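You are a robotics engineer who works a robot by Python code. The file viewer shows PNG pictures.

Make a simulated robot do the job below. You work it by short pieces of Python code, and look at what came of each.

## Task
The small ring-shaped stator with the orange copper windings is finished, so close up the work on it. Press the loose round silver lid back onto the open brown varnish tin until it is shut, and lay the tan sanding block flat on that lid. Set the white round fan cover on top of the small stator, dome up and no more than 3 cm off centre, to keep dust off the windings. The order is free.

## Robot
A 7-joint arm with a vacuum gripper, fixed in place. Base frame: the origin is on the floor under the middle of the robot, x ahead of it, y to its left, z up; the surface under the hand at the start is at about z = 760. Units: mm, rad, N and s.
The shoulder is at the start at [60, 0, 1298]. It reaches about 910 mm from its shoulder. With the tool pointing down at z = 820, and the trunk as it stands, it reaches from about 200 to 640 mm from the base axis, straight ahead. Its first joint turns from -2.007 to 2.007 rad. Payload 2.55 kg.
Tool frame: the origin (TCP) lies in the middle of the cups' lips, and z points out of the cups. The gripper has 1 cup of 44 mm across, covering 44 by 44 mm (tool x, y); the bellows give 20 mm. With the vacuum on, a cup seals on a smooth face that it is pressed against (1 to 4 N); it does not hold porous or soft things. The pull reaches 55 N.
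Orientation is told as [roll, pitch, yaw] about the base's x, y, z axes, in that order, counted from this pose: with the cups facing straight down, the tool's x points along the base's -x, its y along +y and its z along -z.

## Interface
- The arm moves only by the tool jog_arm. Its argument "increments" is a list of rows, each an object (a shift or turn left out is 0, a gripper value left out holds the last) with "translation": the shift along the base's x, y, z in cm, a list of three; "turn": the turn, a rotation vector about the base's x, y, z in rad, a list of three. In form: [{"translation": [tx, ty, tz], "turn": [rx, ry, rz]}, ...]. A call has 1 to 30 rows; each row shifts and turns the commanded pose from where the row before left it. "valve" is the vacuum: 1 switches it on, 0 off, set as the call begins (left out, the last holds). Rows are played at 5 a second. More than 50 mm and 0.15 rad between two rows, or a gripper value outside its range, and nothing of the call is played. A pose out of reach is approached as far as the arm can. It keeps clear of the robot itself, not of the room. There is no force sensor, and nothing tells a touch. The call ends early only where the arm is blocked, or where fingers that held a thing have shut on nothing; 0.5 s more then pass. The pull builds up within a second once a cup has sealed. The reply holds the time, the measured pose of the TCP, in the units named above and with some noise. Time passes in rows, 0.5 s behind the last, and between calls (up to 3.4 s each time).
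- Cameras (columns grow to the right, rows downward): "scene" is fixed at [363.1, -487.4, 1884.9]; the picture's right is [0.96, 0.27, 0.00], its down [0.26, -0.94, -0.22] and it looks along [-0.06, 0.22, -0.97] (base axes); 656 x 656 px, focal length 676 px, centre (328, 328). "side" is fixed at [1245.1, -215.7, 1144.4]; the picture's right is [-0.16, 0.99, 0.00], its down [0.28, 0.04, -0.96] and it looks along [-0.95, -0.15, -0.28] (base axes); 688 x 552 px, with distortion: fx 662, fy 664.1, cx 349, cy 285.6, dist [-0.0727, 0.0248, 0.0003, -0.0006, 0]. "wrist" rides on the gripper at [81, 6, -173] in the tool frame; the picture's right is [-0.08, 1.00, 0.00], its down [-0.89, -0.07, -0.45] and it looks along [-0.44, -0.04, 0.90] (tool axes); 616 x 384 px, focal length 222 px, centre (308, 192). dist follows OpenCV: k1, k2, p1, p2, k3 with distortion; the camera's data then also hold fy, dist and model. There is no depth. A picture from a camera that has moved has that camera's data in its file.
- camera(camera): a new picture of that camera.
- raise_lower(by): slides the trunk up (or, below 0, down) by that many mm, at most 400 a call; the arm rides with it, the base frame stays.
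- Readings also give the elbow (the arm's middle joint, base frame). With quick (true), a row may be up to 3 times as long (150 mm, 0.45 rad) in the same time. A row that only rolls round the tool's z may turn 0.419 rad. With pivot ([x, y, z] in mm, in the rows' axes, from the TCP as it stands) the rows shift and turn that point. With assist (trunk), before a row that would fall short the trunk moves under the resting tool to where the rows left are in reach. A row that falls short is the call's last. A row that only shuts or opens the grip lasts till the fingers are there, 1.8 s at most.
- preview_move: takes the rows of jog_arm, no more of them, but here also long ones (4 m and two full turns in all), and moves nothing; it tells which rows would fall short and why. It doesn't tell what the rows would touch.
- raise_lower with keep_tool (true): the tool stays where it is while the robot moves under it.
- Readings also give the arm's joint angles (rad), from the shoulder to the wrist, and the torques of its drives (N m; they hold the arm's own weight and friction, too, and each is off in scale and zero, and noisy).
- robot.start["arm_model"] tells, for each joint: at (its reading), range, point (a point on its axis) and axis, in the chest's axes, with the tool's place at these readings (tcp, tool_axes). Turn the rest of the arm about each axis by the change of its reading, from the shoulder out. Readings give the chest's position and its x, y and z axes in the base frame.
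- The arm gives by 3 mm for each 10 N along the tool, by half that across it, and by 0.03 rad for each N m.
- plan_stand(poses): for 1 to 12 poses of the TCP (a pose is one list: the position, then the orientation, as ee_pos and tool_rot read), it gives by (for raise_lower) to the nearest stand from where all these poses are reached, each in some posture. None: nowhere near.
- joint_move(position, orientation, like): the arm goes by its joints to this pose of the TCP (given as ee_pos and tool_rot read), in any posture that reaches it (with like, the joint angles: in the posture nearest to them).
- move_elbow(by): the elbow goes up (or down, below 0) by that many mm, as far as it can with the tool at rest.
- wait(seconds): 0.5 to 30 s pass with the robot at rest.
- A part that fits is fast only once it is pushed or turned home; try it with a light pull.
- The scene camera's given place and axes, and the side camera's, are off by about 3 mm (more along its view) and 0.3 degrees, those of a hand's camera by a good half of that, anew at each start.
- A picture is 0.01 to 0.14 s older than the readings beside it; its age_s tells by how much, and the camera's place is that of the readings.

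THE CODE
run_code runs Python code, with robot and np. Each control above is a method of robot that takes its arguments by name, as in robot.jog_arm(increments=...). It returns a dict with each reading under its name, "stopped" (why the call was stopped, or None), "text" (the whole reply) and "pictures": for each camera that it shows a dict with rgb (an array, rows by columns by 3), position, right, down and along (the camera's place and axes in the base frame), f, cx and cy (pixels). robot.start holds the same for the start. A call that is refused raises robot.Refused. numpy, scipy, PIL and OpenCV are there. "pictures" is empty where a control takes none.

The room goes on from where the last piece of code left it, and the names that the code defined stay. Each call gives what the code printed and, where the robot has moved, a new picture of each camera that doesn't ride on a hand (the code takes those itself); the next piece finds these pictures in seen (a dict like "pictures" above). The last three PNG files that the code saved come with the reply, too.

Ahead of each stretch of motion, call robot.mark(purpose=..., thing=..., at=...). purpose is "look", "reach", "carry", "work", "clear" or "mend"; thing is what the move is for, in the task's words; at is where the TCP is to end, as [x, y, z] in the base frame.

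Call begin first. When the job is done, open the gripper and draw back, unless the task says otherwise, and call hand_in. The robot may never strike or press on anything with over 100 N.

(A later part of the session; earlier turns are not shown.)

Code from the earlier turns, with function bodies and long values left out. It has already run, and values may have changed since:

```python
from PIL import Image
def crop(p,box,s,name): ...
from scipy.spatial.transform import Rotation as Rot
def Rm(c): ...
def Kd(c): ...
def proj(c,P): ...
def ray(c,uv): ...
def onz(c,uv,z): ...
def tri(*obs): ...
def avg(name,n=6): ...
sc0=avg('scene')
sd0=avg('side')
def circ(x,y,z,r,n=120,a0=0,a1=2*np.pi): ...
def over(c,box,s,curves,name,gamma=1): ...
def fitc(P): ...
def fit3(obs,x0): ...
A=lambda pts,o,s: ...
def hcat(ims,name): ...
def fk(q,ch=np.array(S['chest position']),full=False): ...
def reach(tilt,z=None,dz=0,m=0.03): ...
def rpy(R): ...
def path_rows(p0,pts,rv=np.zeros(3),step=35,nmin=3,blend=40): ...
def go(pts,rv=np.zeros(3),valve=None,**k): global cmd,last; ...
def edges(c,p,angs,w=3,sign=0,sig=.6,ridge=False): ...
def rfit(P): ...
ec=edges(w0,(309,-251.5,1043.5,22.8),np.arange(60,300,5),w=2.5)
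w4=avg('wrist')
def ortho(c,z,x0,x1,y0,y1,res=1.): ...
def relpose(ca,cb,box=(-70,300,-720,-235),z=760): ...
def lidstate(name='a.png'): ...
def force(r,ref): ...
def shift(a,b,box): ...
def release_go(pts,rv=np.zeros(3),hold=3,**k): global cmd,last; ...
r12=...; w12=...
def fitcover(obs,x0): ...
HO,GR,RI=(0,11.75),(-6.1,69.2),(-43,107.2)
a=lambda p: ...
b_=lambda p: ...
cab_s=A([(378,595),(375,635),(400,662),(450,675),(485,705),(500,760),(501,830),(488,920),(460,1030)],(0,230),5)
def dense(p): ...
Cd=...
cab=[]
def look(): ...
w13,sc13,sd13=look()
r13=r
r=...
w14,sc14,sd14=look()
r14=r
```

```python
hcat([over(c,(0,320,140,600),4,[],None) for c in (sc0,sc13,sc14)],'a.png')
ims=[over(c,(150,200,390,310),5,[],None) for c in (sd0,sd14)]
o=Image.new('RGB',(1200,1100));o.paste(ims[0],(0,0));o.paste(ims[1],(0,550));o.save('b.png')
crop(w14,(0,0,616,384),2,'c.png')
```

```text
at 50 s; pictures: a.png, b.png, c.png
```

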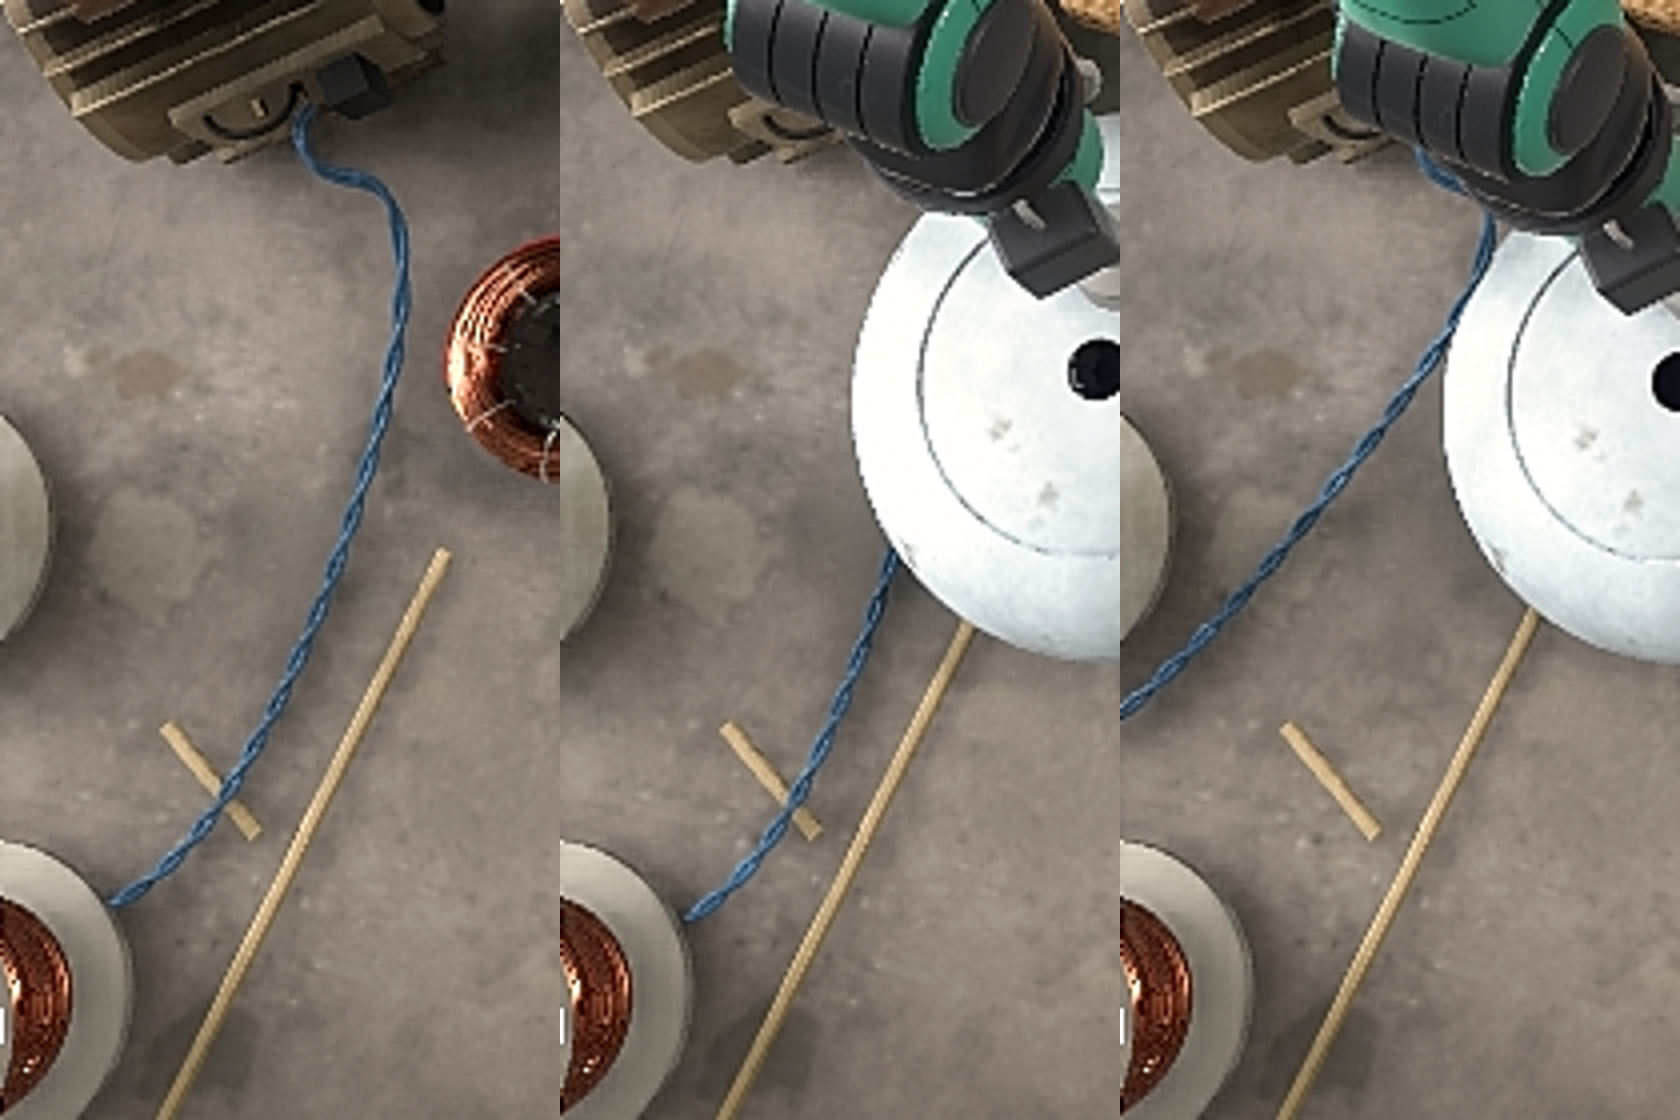

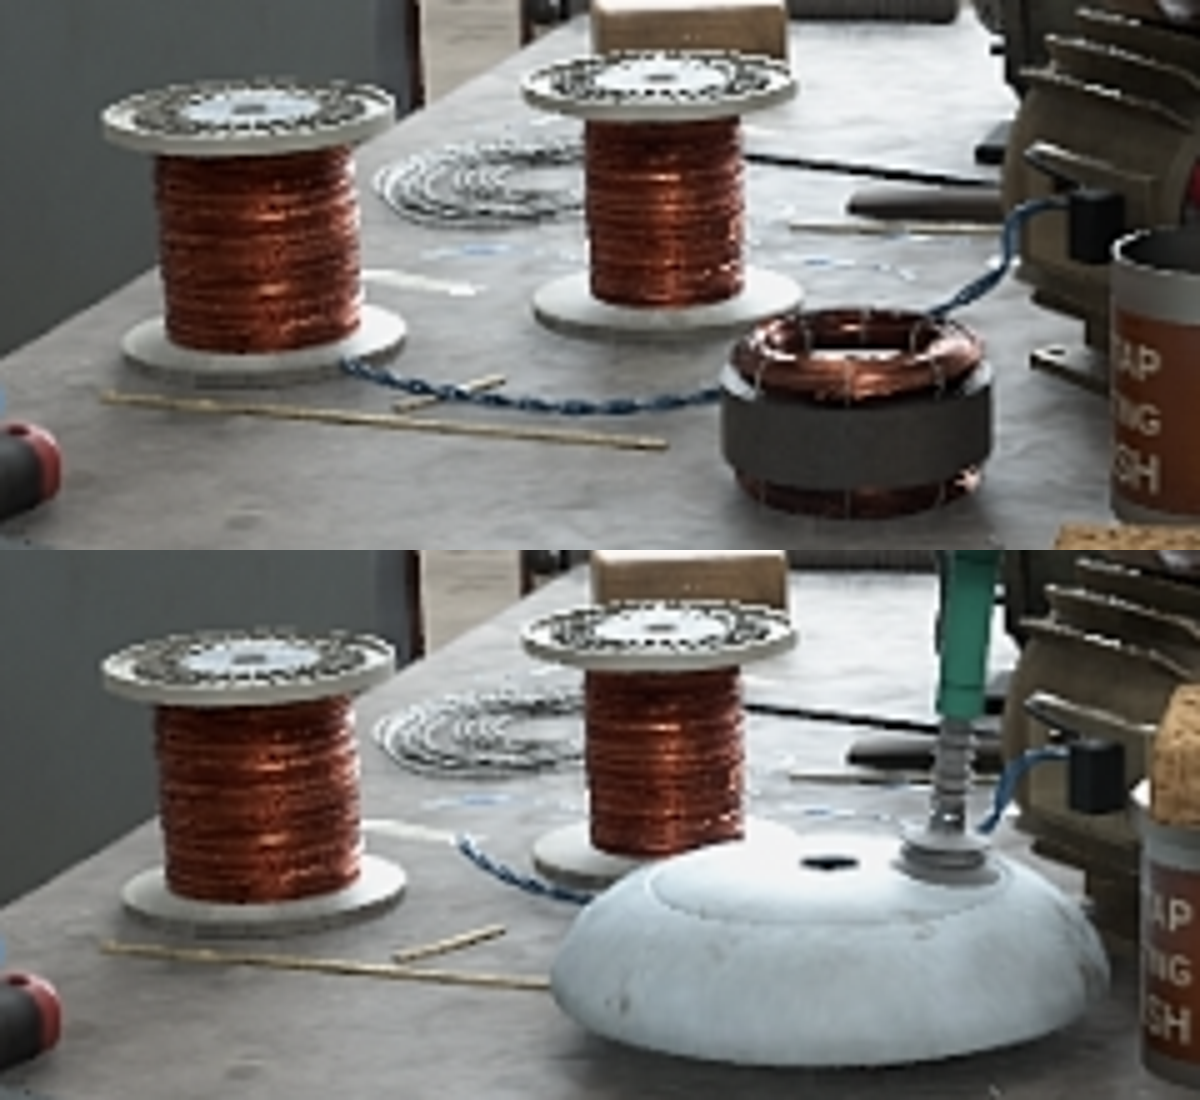

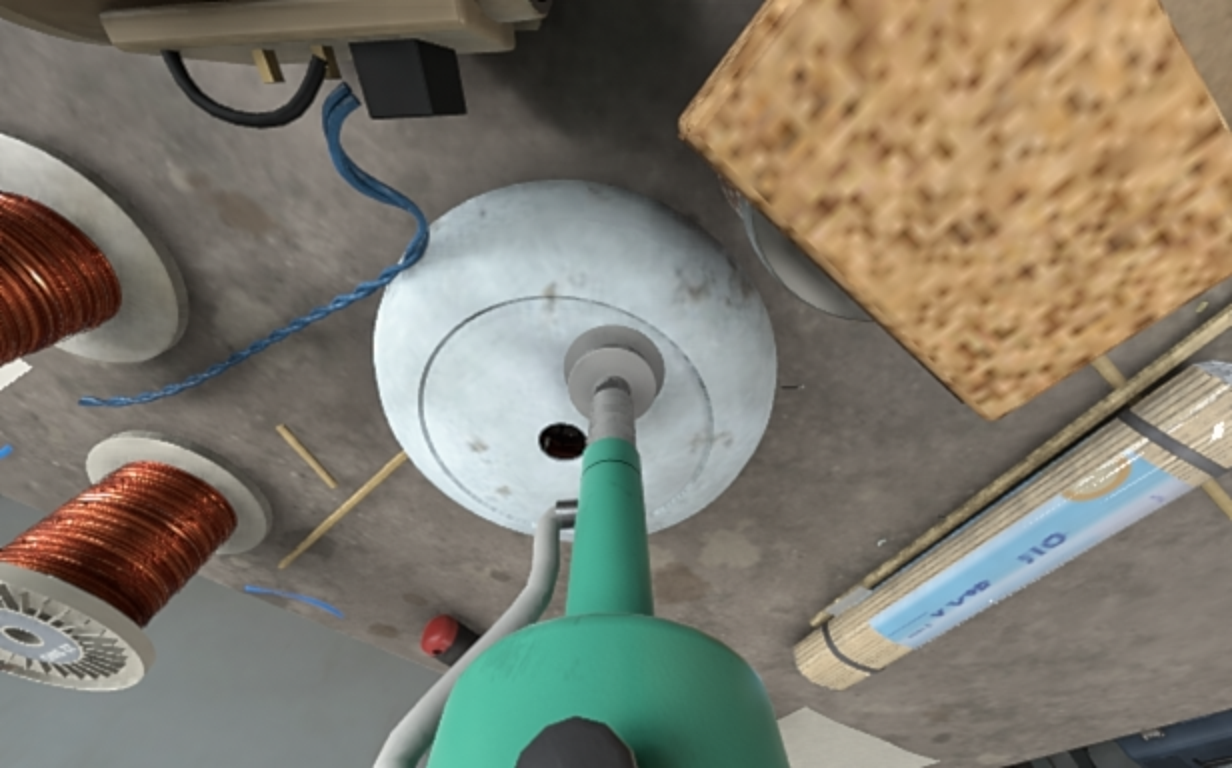

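```python
robot.mark(purpose='carry',thing='white round fan cover',at=[69.4,-422.5,824])
r=go([[62,-423,827.5],[69.4,-422.5,826]],rv=np.array([0,.028,0]),step=4,blend=4)
print(force(r,r14))
w15,sc15,sd15=look();r15=r
hcat([over(c,(0,320,140,600),4,[],None) for c in (sc0,sc14,sc15)],'c.png')
```

```text
cmd [  69.4 -422.5  826. ] rows 6
clock: 51.2
ee_pos: [67.4, -423.3, 827.7]
tool_rot: [-0.084, -0.074, -0.799]
joint angles: [1.541, 0.613, 0.525, 1.634, -0.061, 0.262, -0.682]
joint torques: [-2.42, 1.46, 2.67, 2.81, 0.46, 0.67, 0.09]
elbow: [70.1, -247.5, 1379.9]
joints allow a turn about the tool's z of: [3.665, -2.269]
trunk travel left (down, up): [-770.0, 220.0]
chest position: [-1.7, 0.5, 1218.6]
chest axes: [[1.0, 0.0, 0.0013], [0.0, 1.0, -0.0012], [-0.0013, 0.0012, 1.0]]
[ 0.3 -2.5 -5.5]
cover shift in wrist picture (np.float64(0.25), np.float64(0.125), np.float32(0.9872651)) (np.float64(-0.125), np.float64(0.0), np.float32(0.97195154))
at 51 s; pictures: scene, side, a.png, b.png, c.png
```

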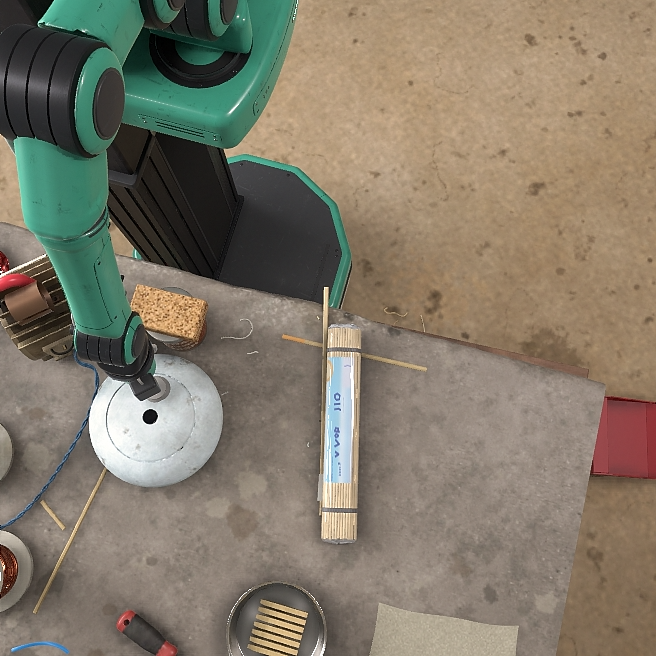

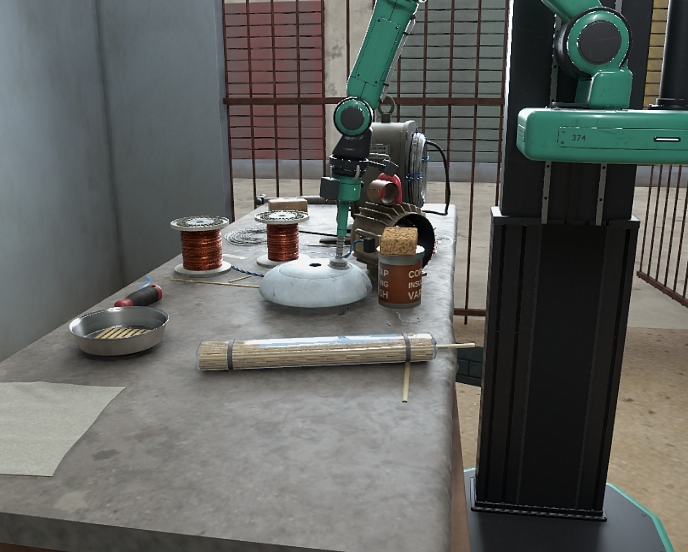

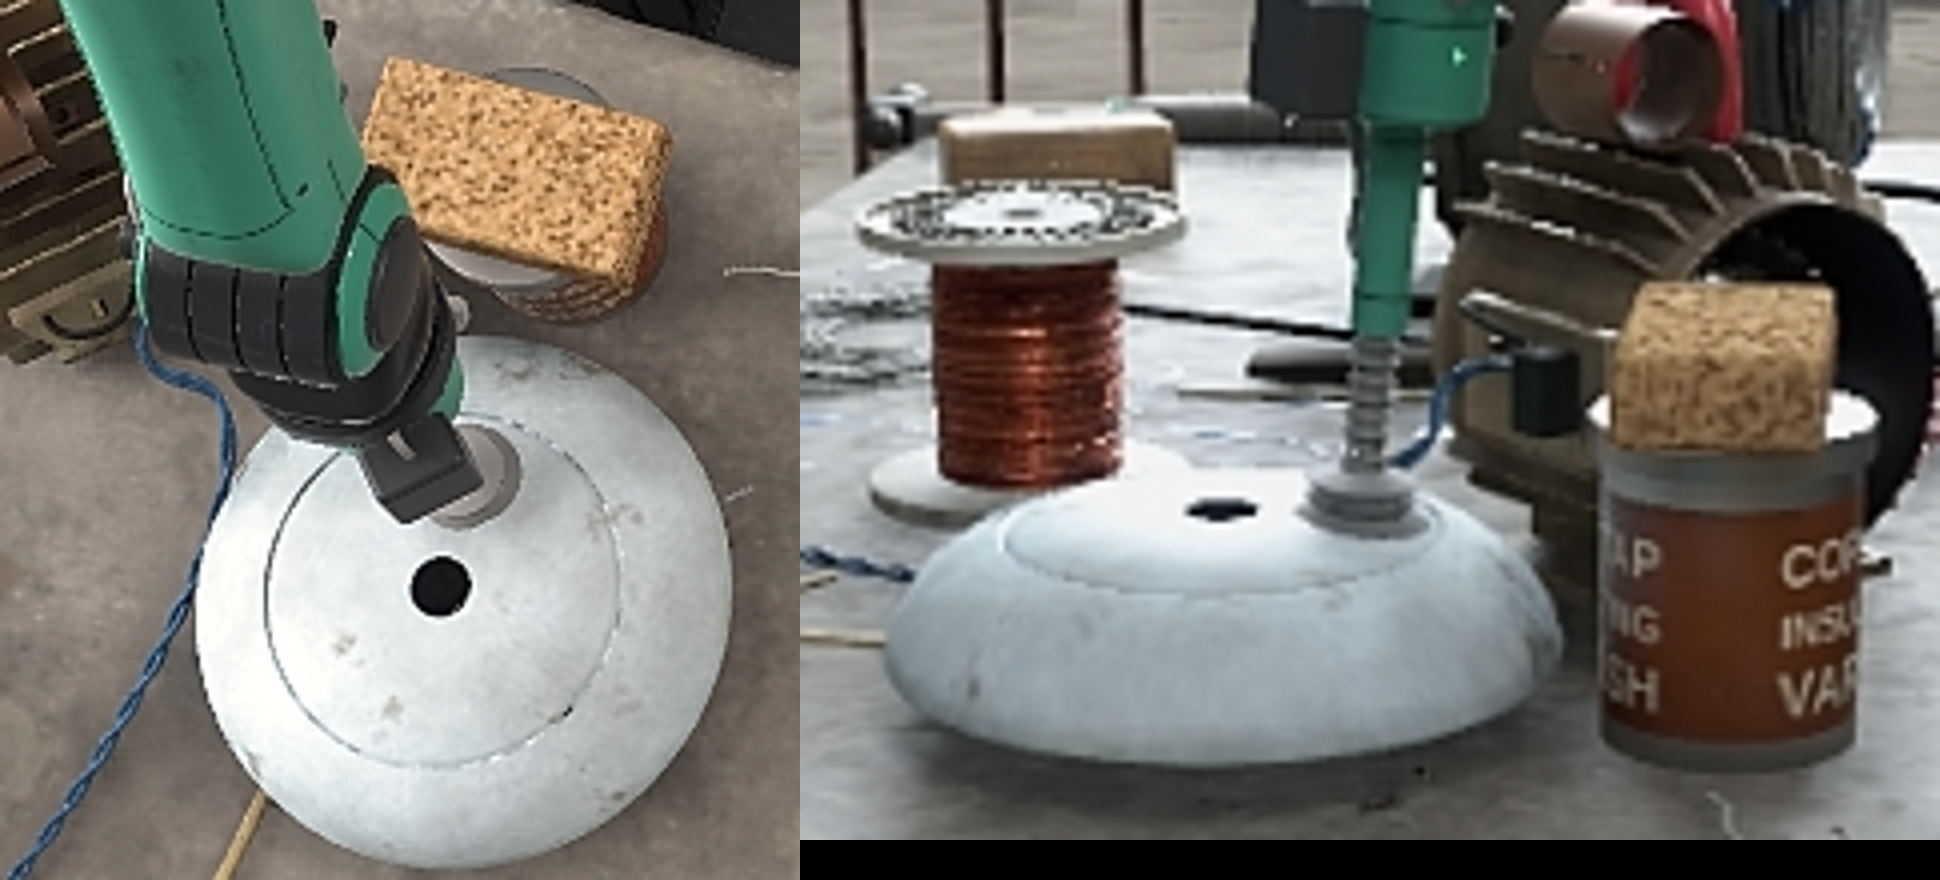

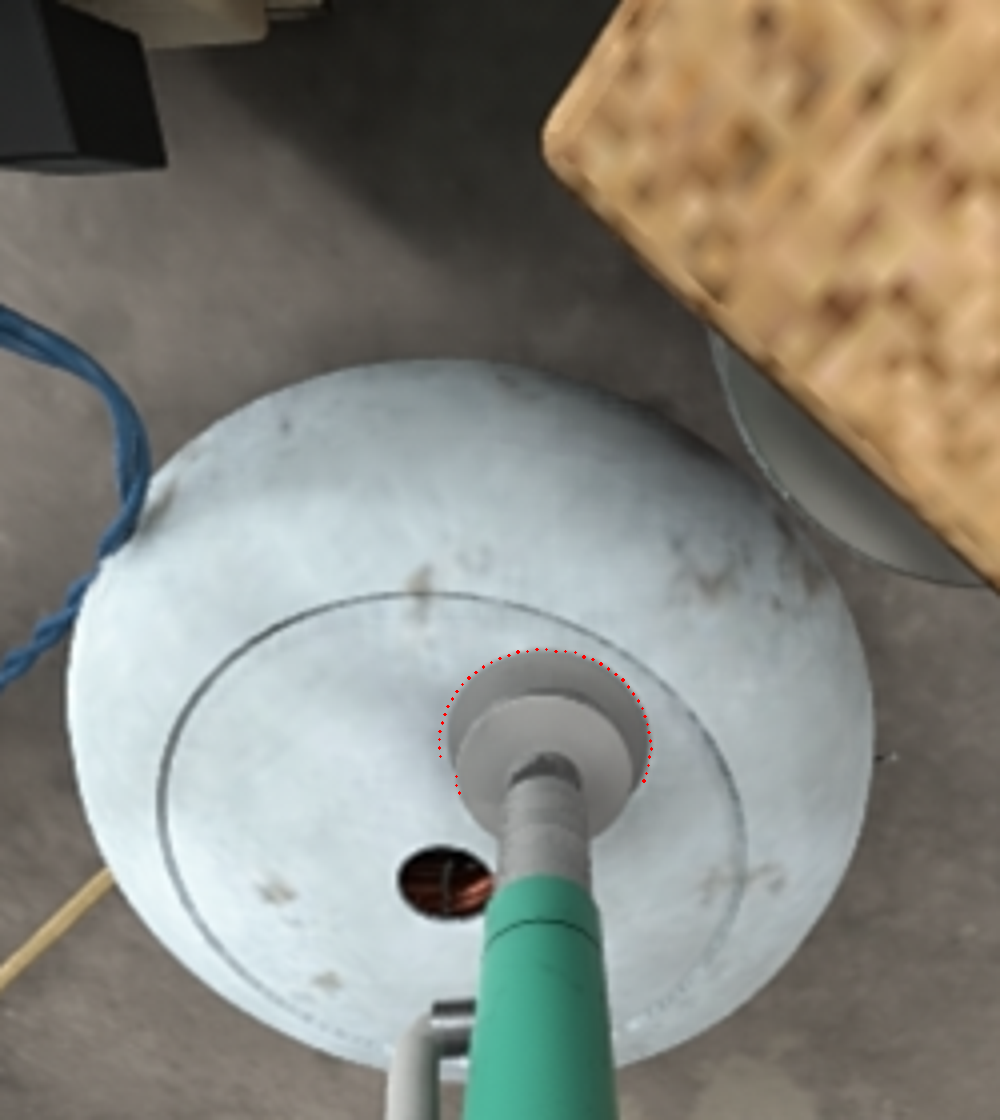

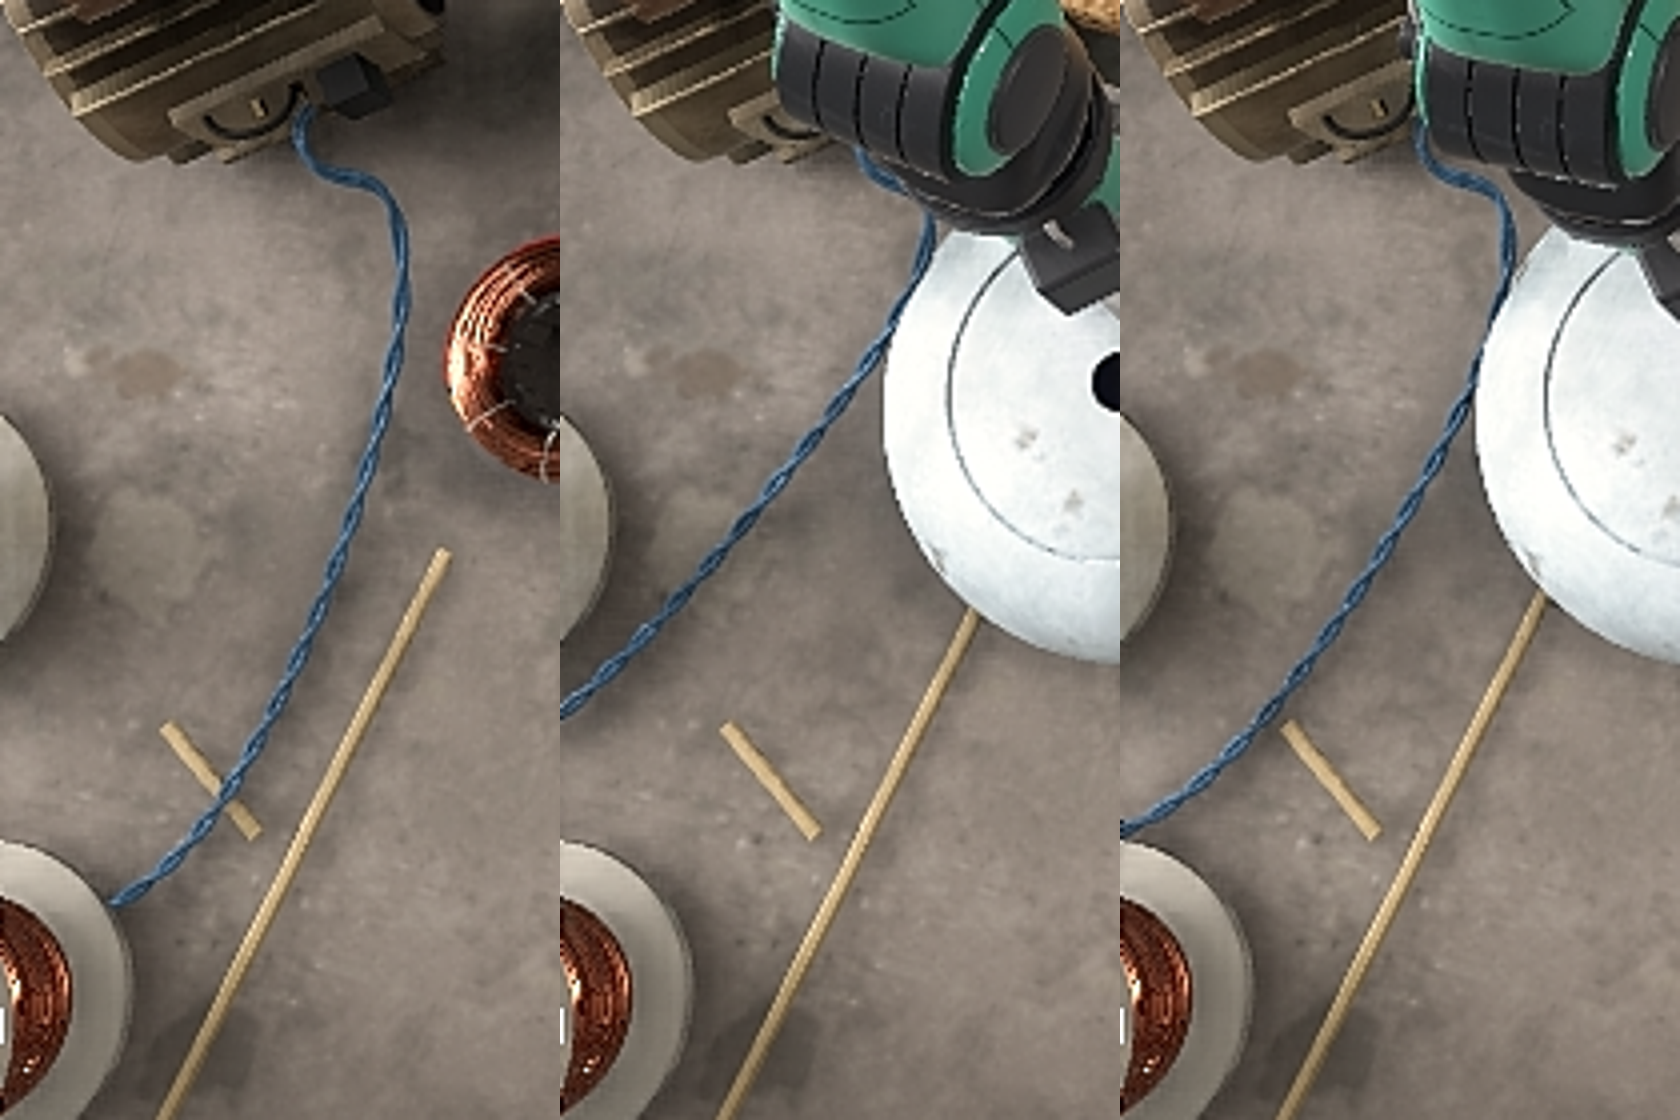

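```python
def measure_cover(sc,sd,x0):
    x=np.array(x0,float)
    for it in range(2):
        R=Rot.from_rotvec([x[3],x[4],0]);c=lambda k:(*(x[:3]+R.apply([0,0,k[0]])),k[1])
        inv=lambda p:{**p,'rgb':255-p['rgb']}
        obs=[(sc,edges(sc,c(HO),np.arange(0,360,15),w=3,sign=1),HO),(sc,edges(inv(sc),c(GR),np.arange(-190,60,8),w=3,ridge=True),GR),(sc,edges(sc,c(RI),np.arange(-150,60,8),w=3,sign=-1),RI),
             (sd,edges(sd,c(HO),np.arange(0,360,20),w=2.5,sign=1),HO),(sd,edges(inv(sd),c(GR),np.arange(-90,90,8),w=2.5,ridge=True),GR),(sd,edges(sd,c(RI),np.arange(-80,80,8),w=4,sign=-1),RI)]
        x,e=fitcover(obs,x)
    print('cover',x,e,'offset from stator',(x[:2]-[51.5,-457]).round(1),np.linalg.norm(x[:2]-[51.5,-457]).round(1));return x
x15=measure_cover(sc15,sd15,[70,-463,828,0,.03])
tip0=tri((sc0,(28,546.3)),(sd0,(150+340/5,200+365/5)));print(tip0)
over(sd15,(150,230,290,310),8,[],'a.png');crop(w15,(0,120,220,300),5,'b.png')
```

```text
cover [ 6.95580e+01 -4.64065e+02  8.29803e+02  3.00000e-03  3.20000e-02] 0.72 offset from stator [18.1 -7.1] 19.4
(array([ -67. , -708.9,  766.5]), [1.3, 1.3])
at 51 s; pictures: a.png, b.png
```

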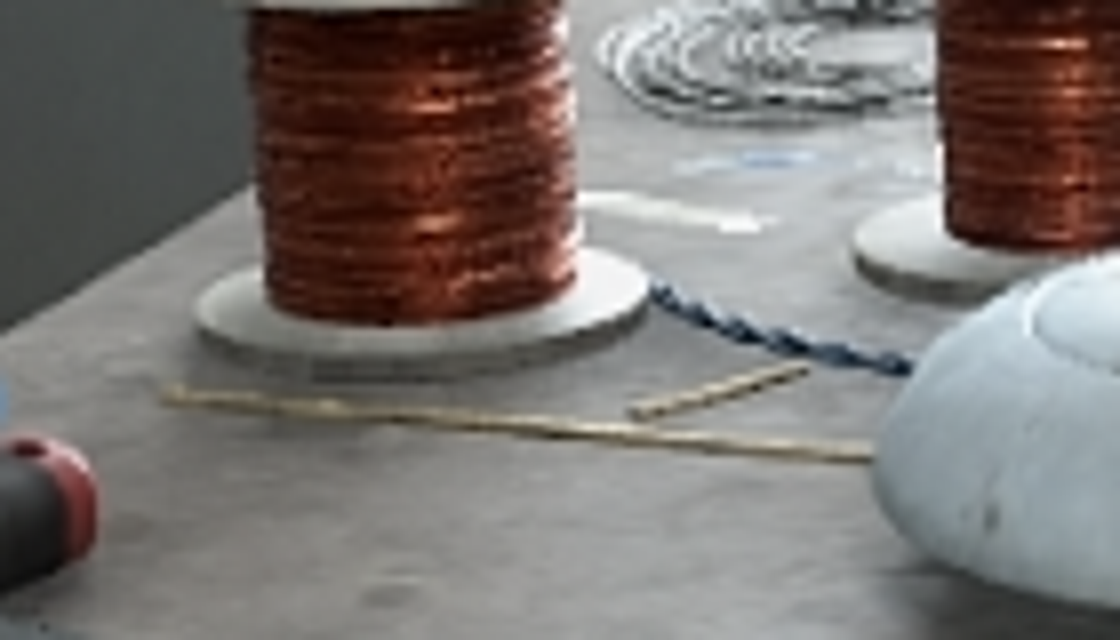

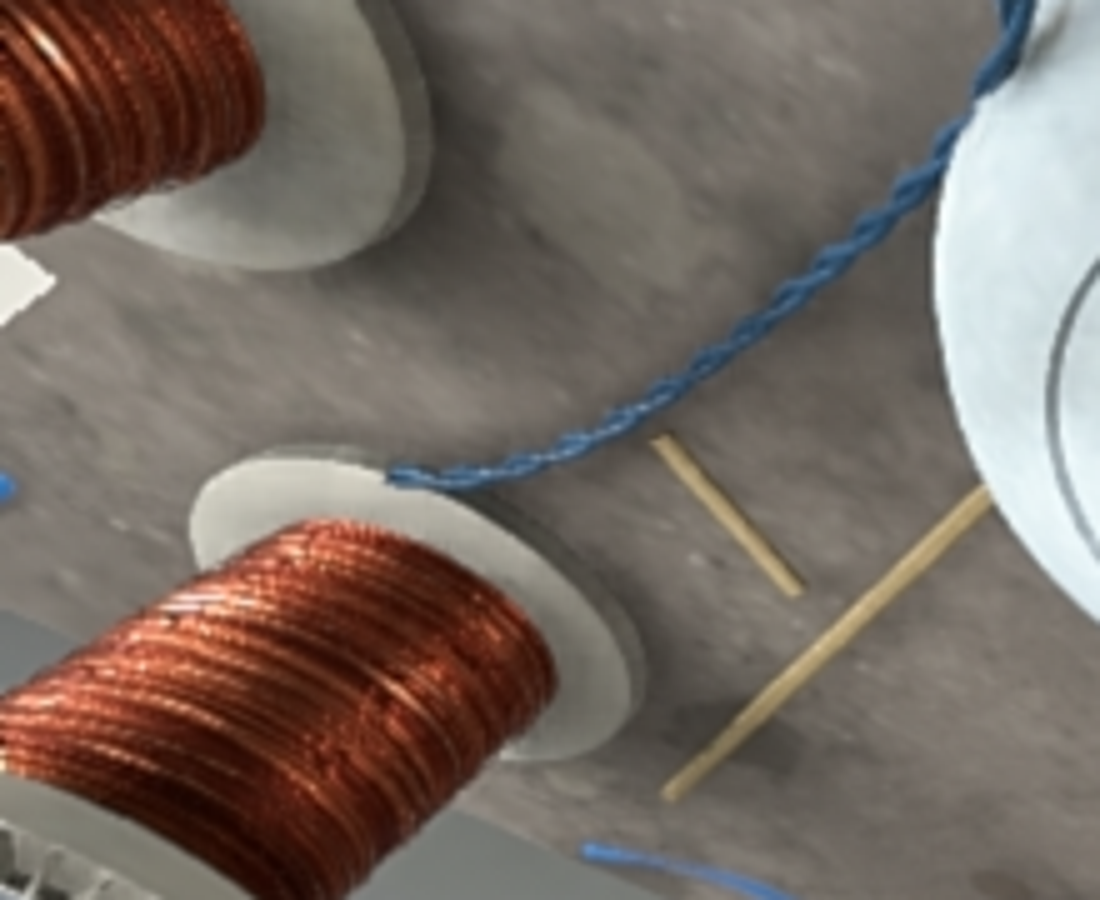

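```python
r=go([[71.6,-420.3,825.5],[71.6,-420.3,821.5]],step=2.5,blend=1)
print(force(r,r15),force(r,r13))
w16,sc16,sd16=look();r16=r
x16=measure_cover(sc16,sd16,x15+[2,2,-3,0,0])
```

```text
cmd [  71.6 -420.3  821.5] rows 4
clock: 52.3
ee_pos: [69.6, -422.6, 826.9]
tool_rot: [-0.09, -0.067, -0.797]
joint angles: [1.529, 0.613, 0.531, 1.634, -0.089, 0.258, -0.644]
joint torques: [-1.96, 3.81, 4.21, 3.18, 0.36, 0.53, 0.13]
elbow: [69.2, -247.9, 1378.7]
joints allow a turn about the tool's z of: [3.665, -2.269]
trunk travel left (down, up): [-770.0, 220.0]
chest position: [-2.1, 2.6, 1217.4]
chest axes: [[1.0, 0.0, 0.0015], [0.0, 1.0, -0.0019], [-0.0015, 0.0019, 1.0]]
[-1.1 -1.5 -6.9] [ 1.  -3.2 -9.9]
cover shift in wrist picture (np.float64(0.25), np.float64(0.375), np.float32(0.98603016)) (np.float64(-0.125), np.float64(0.25), np.float32(0.9606375))
cover [ 7.23350e+01 -4.61767e+02  8.28951e+02  1.00000e-03  4.10000e-02] 0.69 offset from stator [20.8 -4.8] 21.4
at 52 s; pictures: scene, side, a.png, b.png
```

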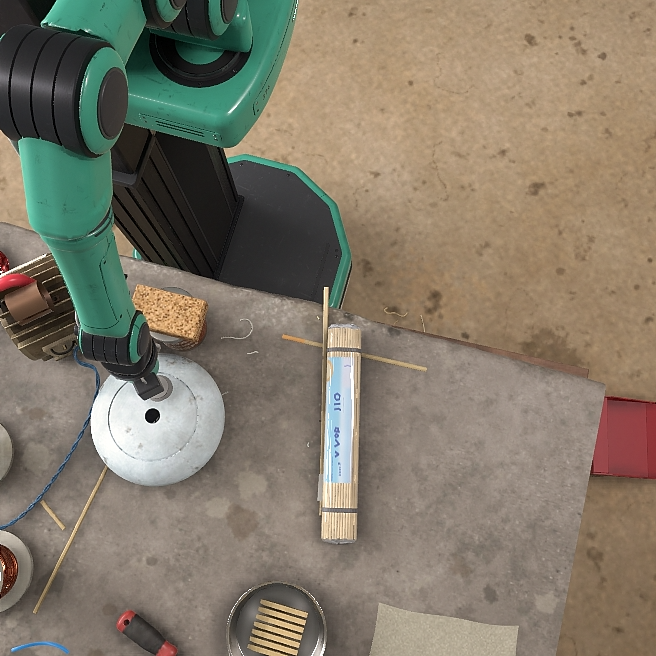

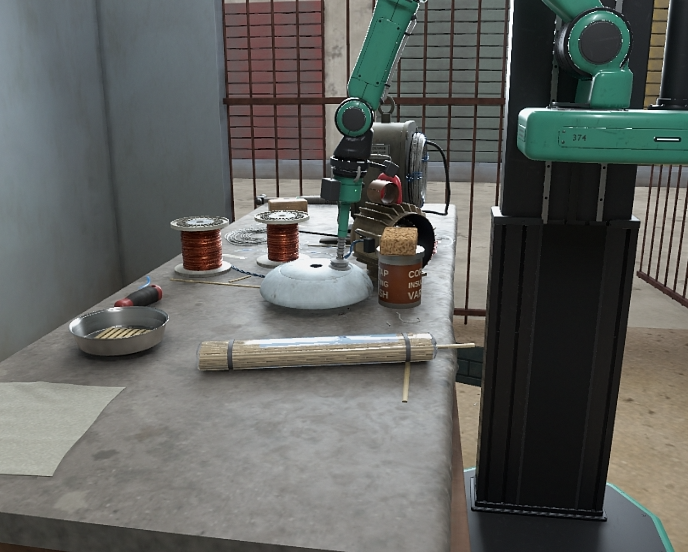

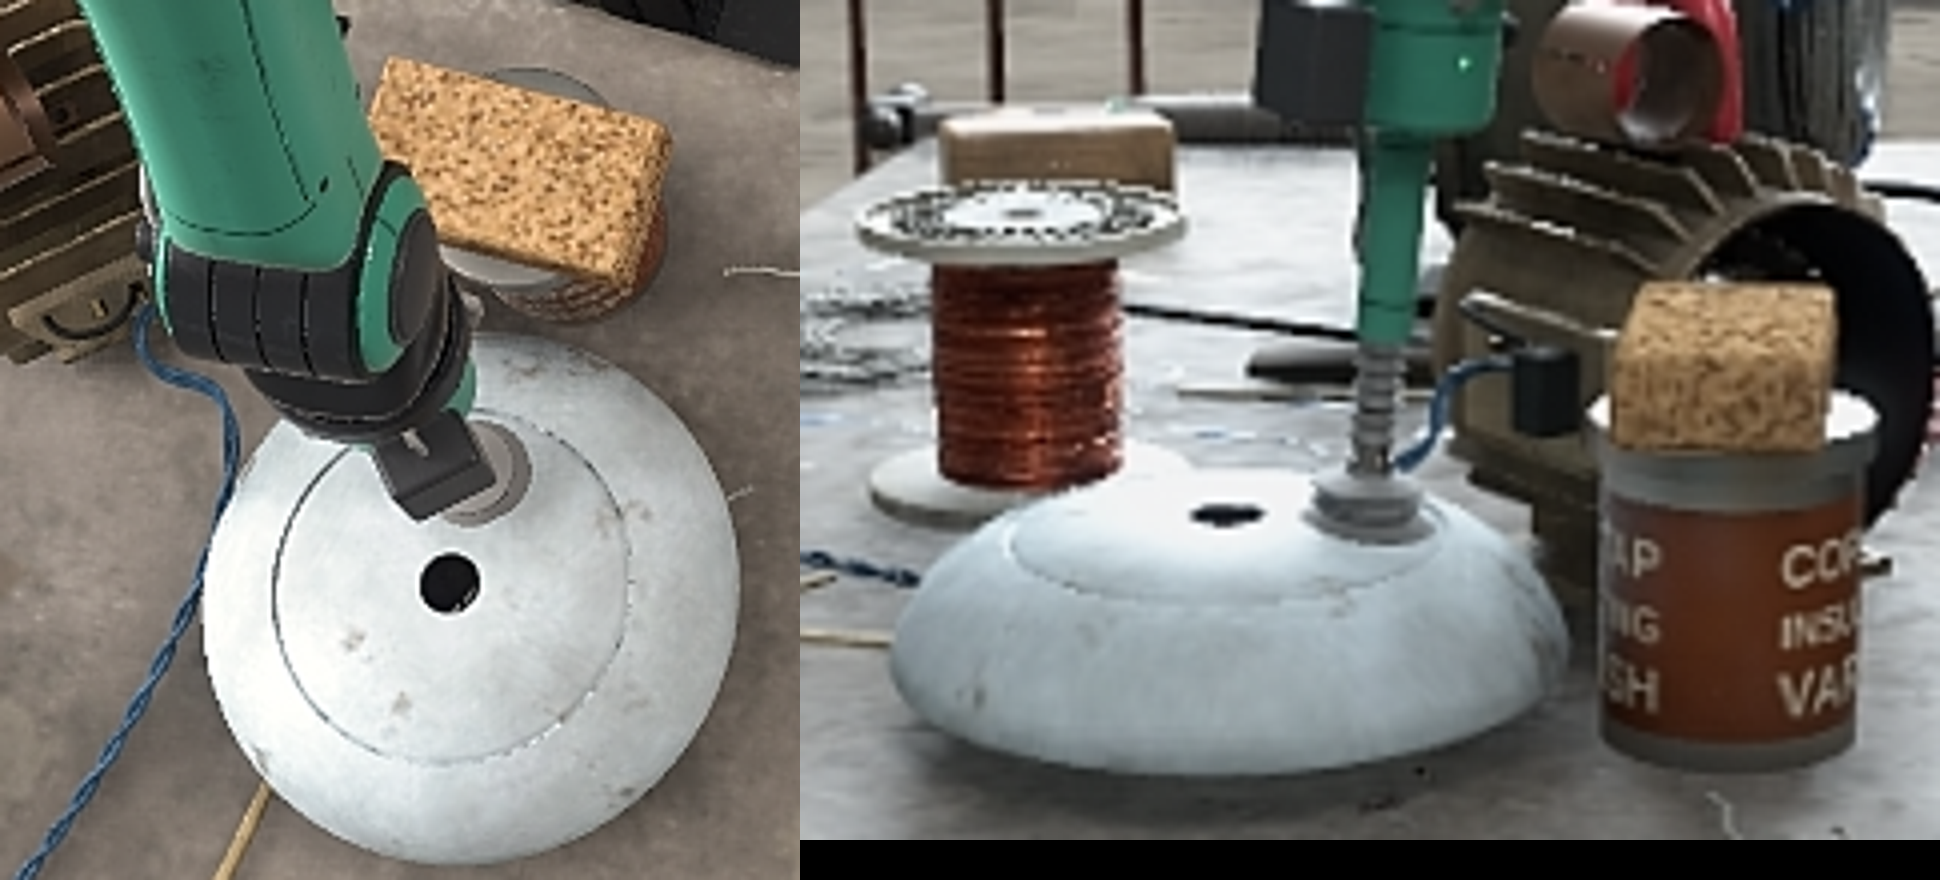

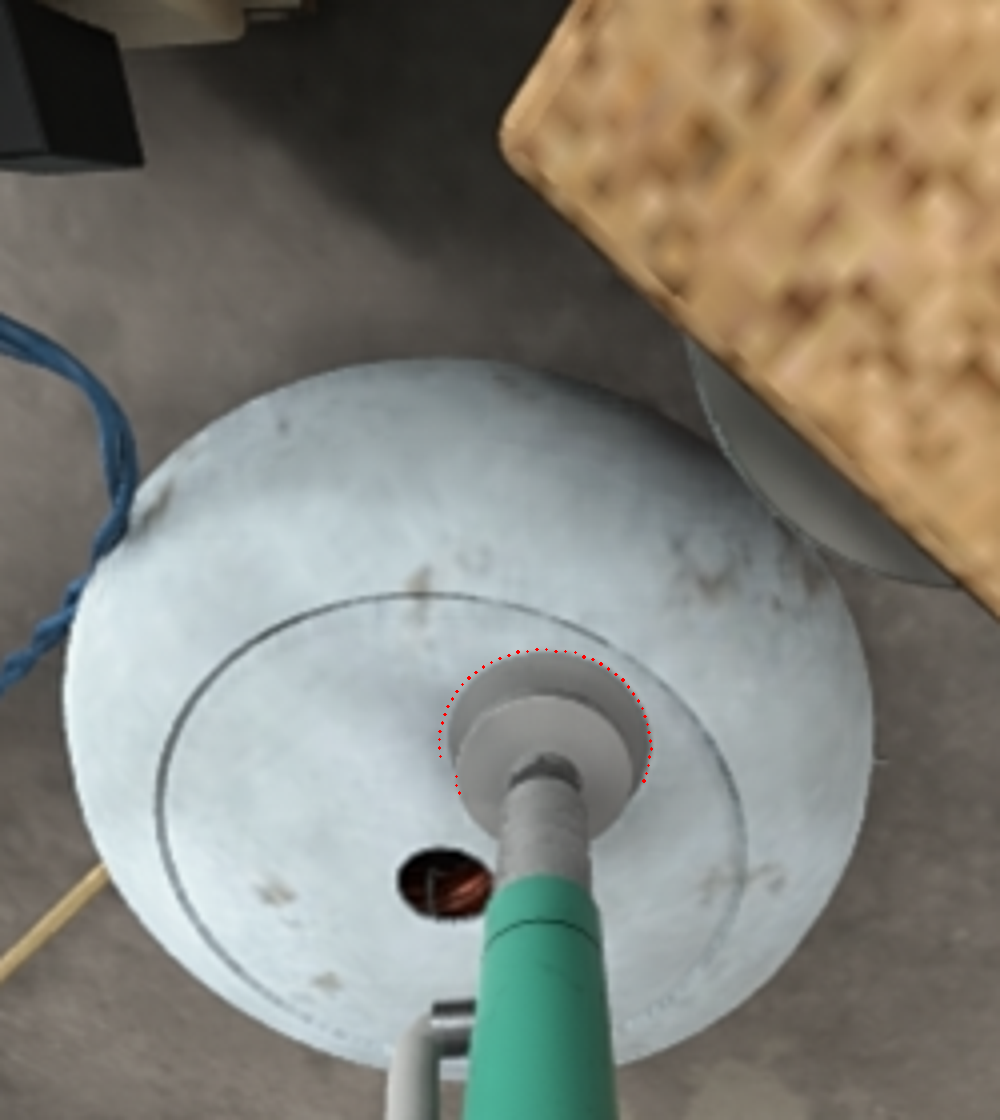

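```python
robot.mark(purpose='clear',thing='white round fan cover',at=[250,-350,990])
r=release_go([[71.6,-416,925],[250,-350,990]],step=30,blend=45)
wF,scF,sdF=avg('wrist'),avg('scene'),avg('side')
xF=measure_cover(scF,sdF,x16)
hcat([over(scF,(0,250,250,600),3,[circ(51.5,-457,829,30,40)],None),over(sdF,(195,180,435,330),5,[],None)],'a.png')
d=lambda a,b:Image.fromarray(np.clip(np.abs(a['rgb'].astype(int)-b['rgb'])*3,0,255).astype('u1'))
hcat([d(sc0,scF),d(sd0,sdF)],'b.png')
```

```text
cmd [ 250. -350.  990.] 16
clock: 57.0
ee_pos: [248.4, -351.4, 988.7]
tool_rot: [-0.083, -0.071, -0.798]
joint angles: [1.035, 0.183, 0.408, 1.862, -0.11, 0.6, -0.147]
joint torques: [-0.34, -10.68, -8.95, -3.62, -0.08, -0.07, 0.07]
elbow: [133.7, -124.7, 1482.5]
joints allow a turn about the tool's z of: [3.142, -2.793]
trunk travel left (down, up): [-770.0, 220.0]
chest position: [-0.4, -1.2, 1217.2]
chest axes: [[1.0, 0.0, 0.0], [0.0, 1.0, 0.0001], [0.0, -0.0001, 1.0]]
cover [ 7.20250e+01 -4.61969e+02  8.28203e+02  1.60000e-02  4.30000e-02] 0.71 offset from stator [20.5 -5. ] 21.1
at 57 s; pictures: scene, side, a.png, b.png
```

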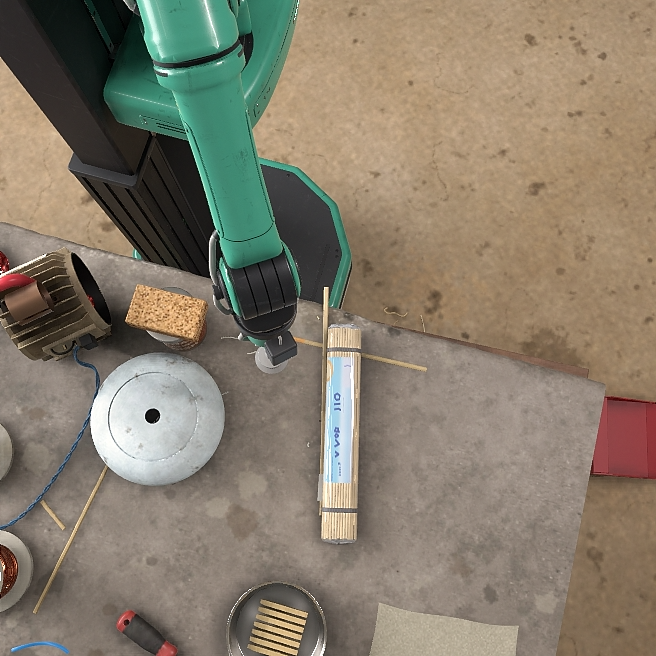

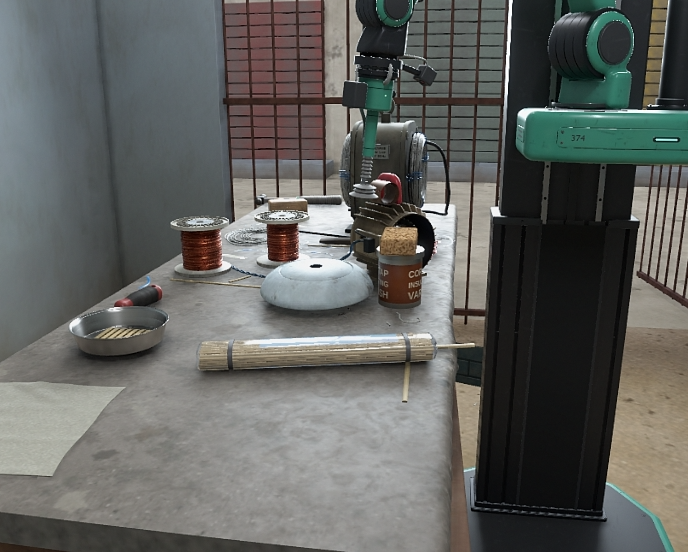

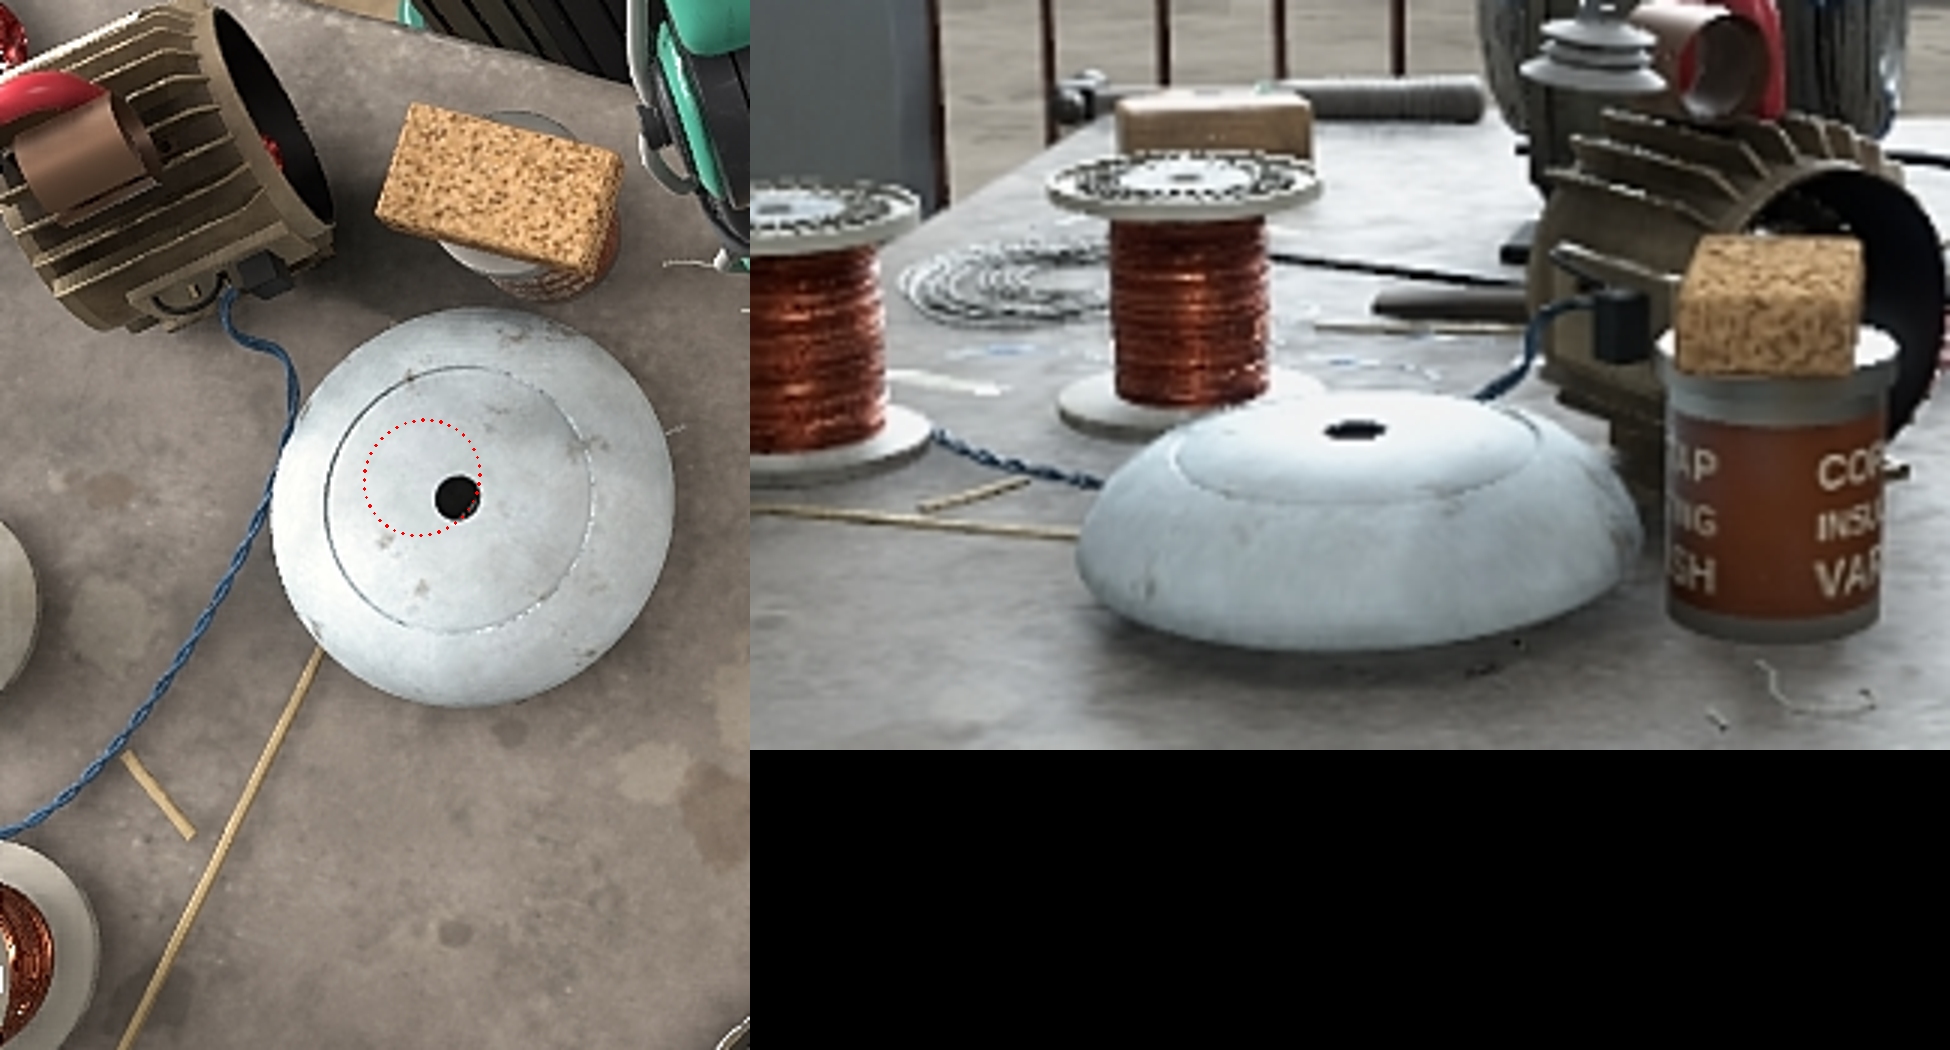

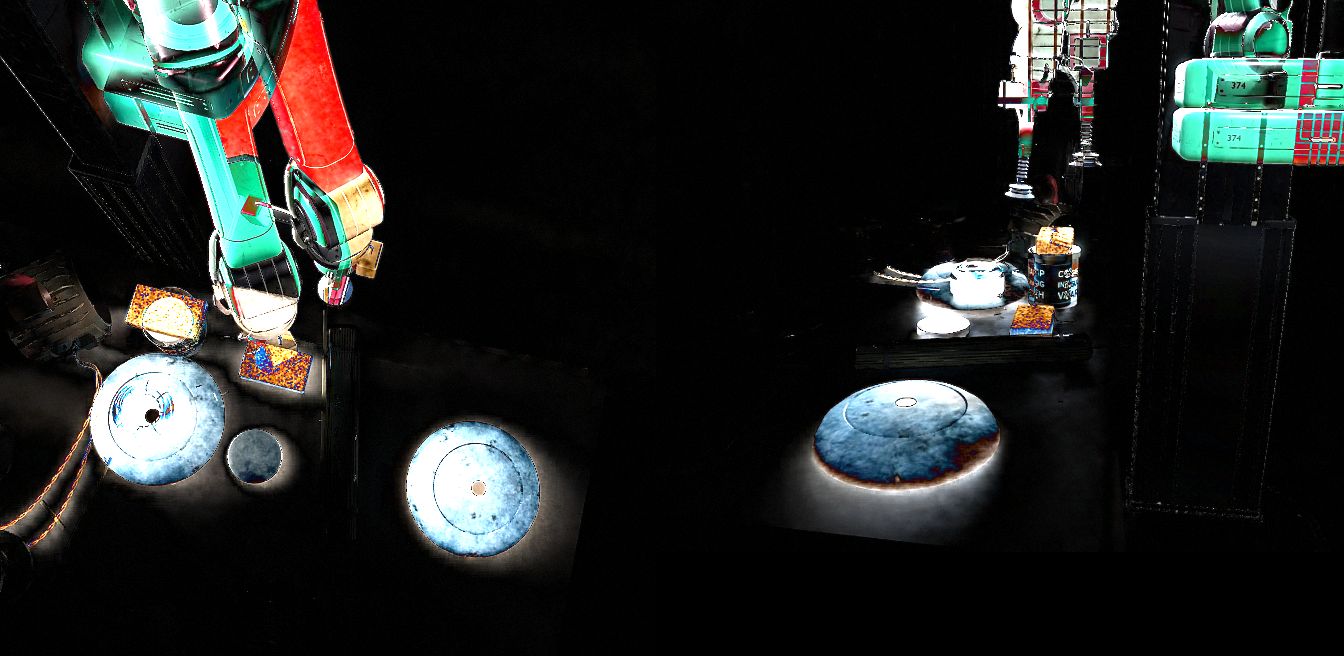

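```python
t=tri((w16,(388/5,120+478/5)),(sdF,(195+(933-750)/5,180+433/5)));print(t,np.linalg.norm(t[0]-tip0[0]))
piv=np.array([-72,-398.]);ang=lambda p:np.degrees(np.arctan2(*(p[:2]-piv)[::-1]));print('turn',ang(t[0])-ang(tip0[0]))
print('mid shift',np.linalg.norm(onz(sc0,(350/4,320+525/4),780)-onz(scF,(215/3,250+605/3),780)))
```

```text
(array([-122.1, -699.2,  768.4]), [1.9, 1.9]) 55.97954983741829
turn -10.36518369892967
mid shift 25.427475254160374
at 57 s; pictures: none, as the robot has not moved
```

Request:
hand_in()

```text
Handed in.
```

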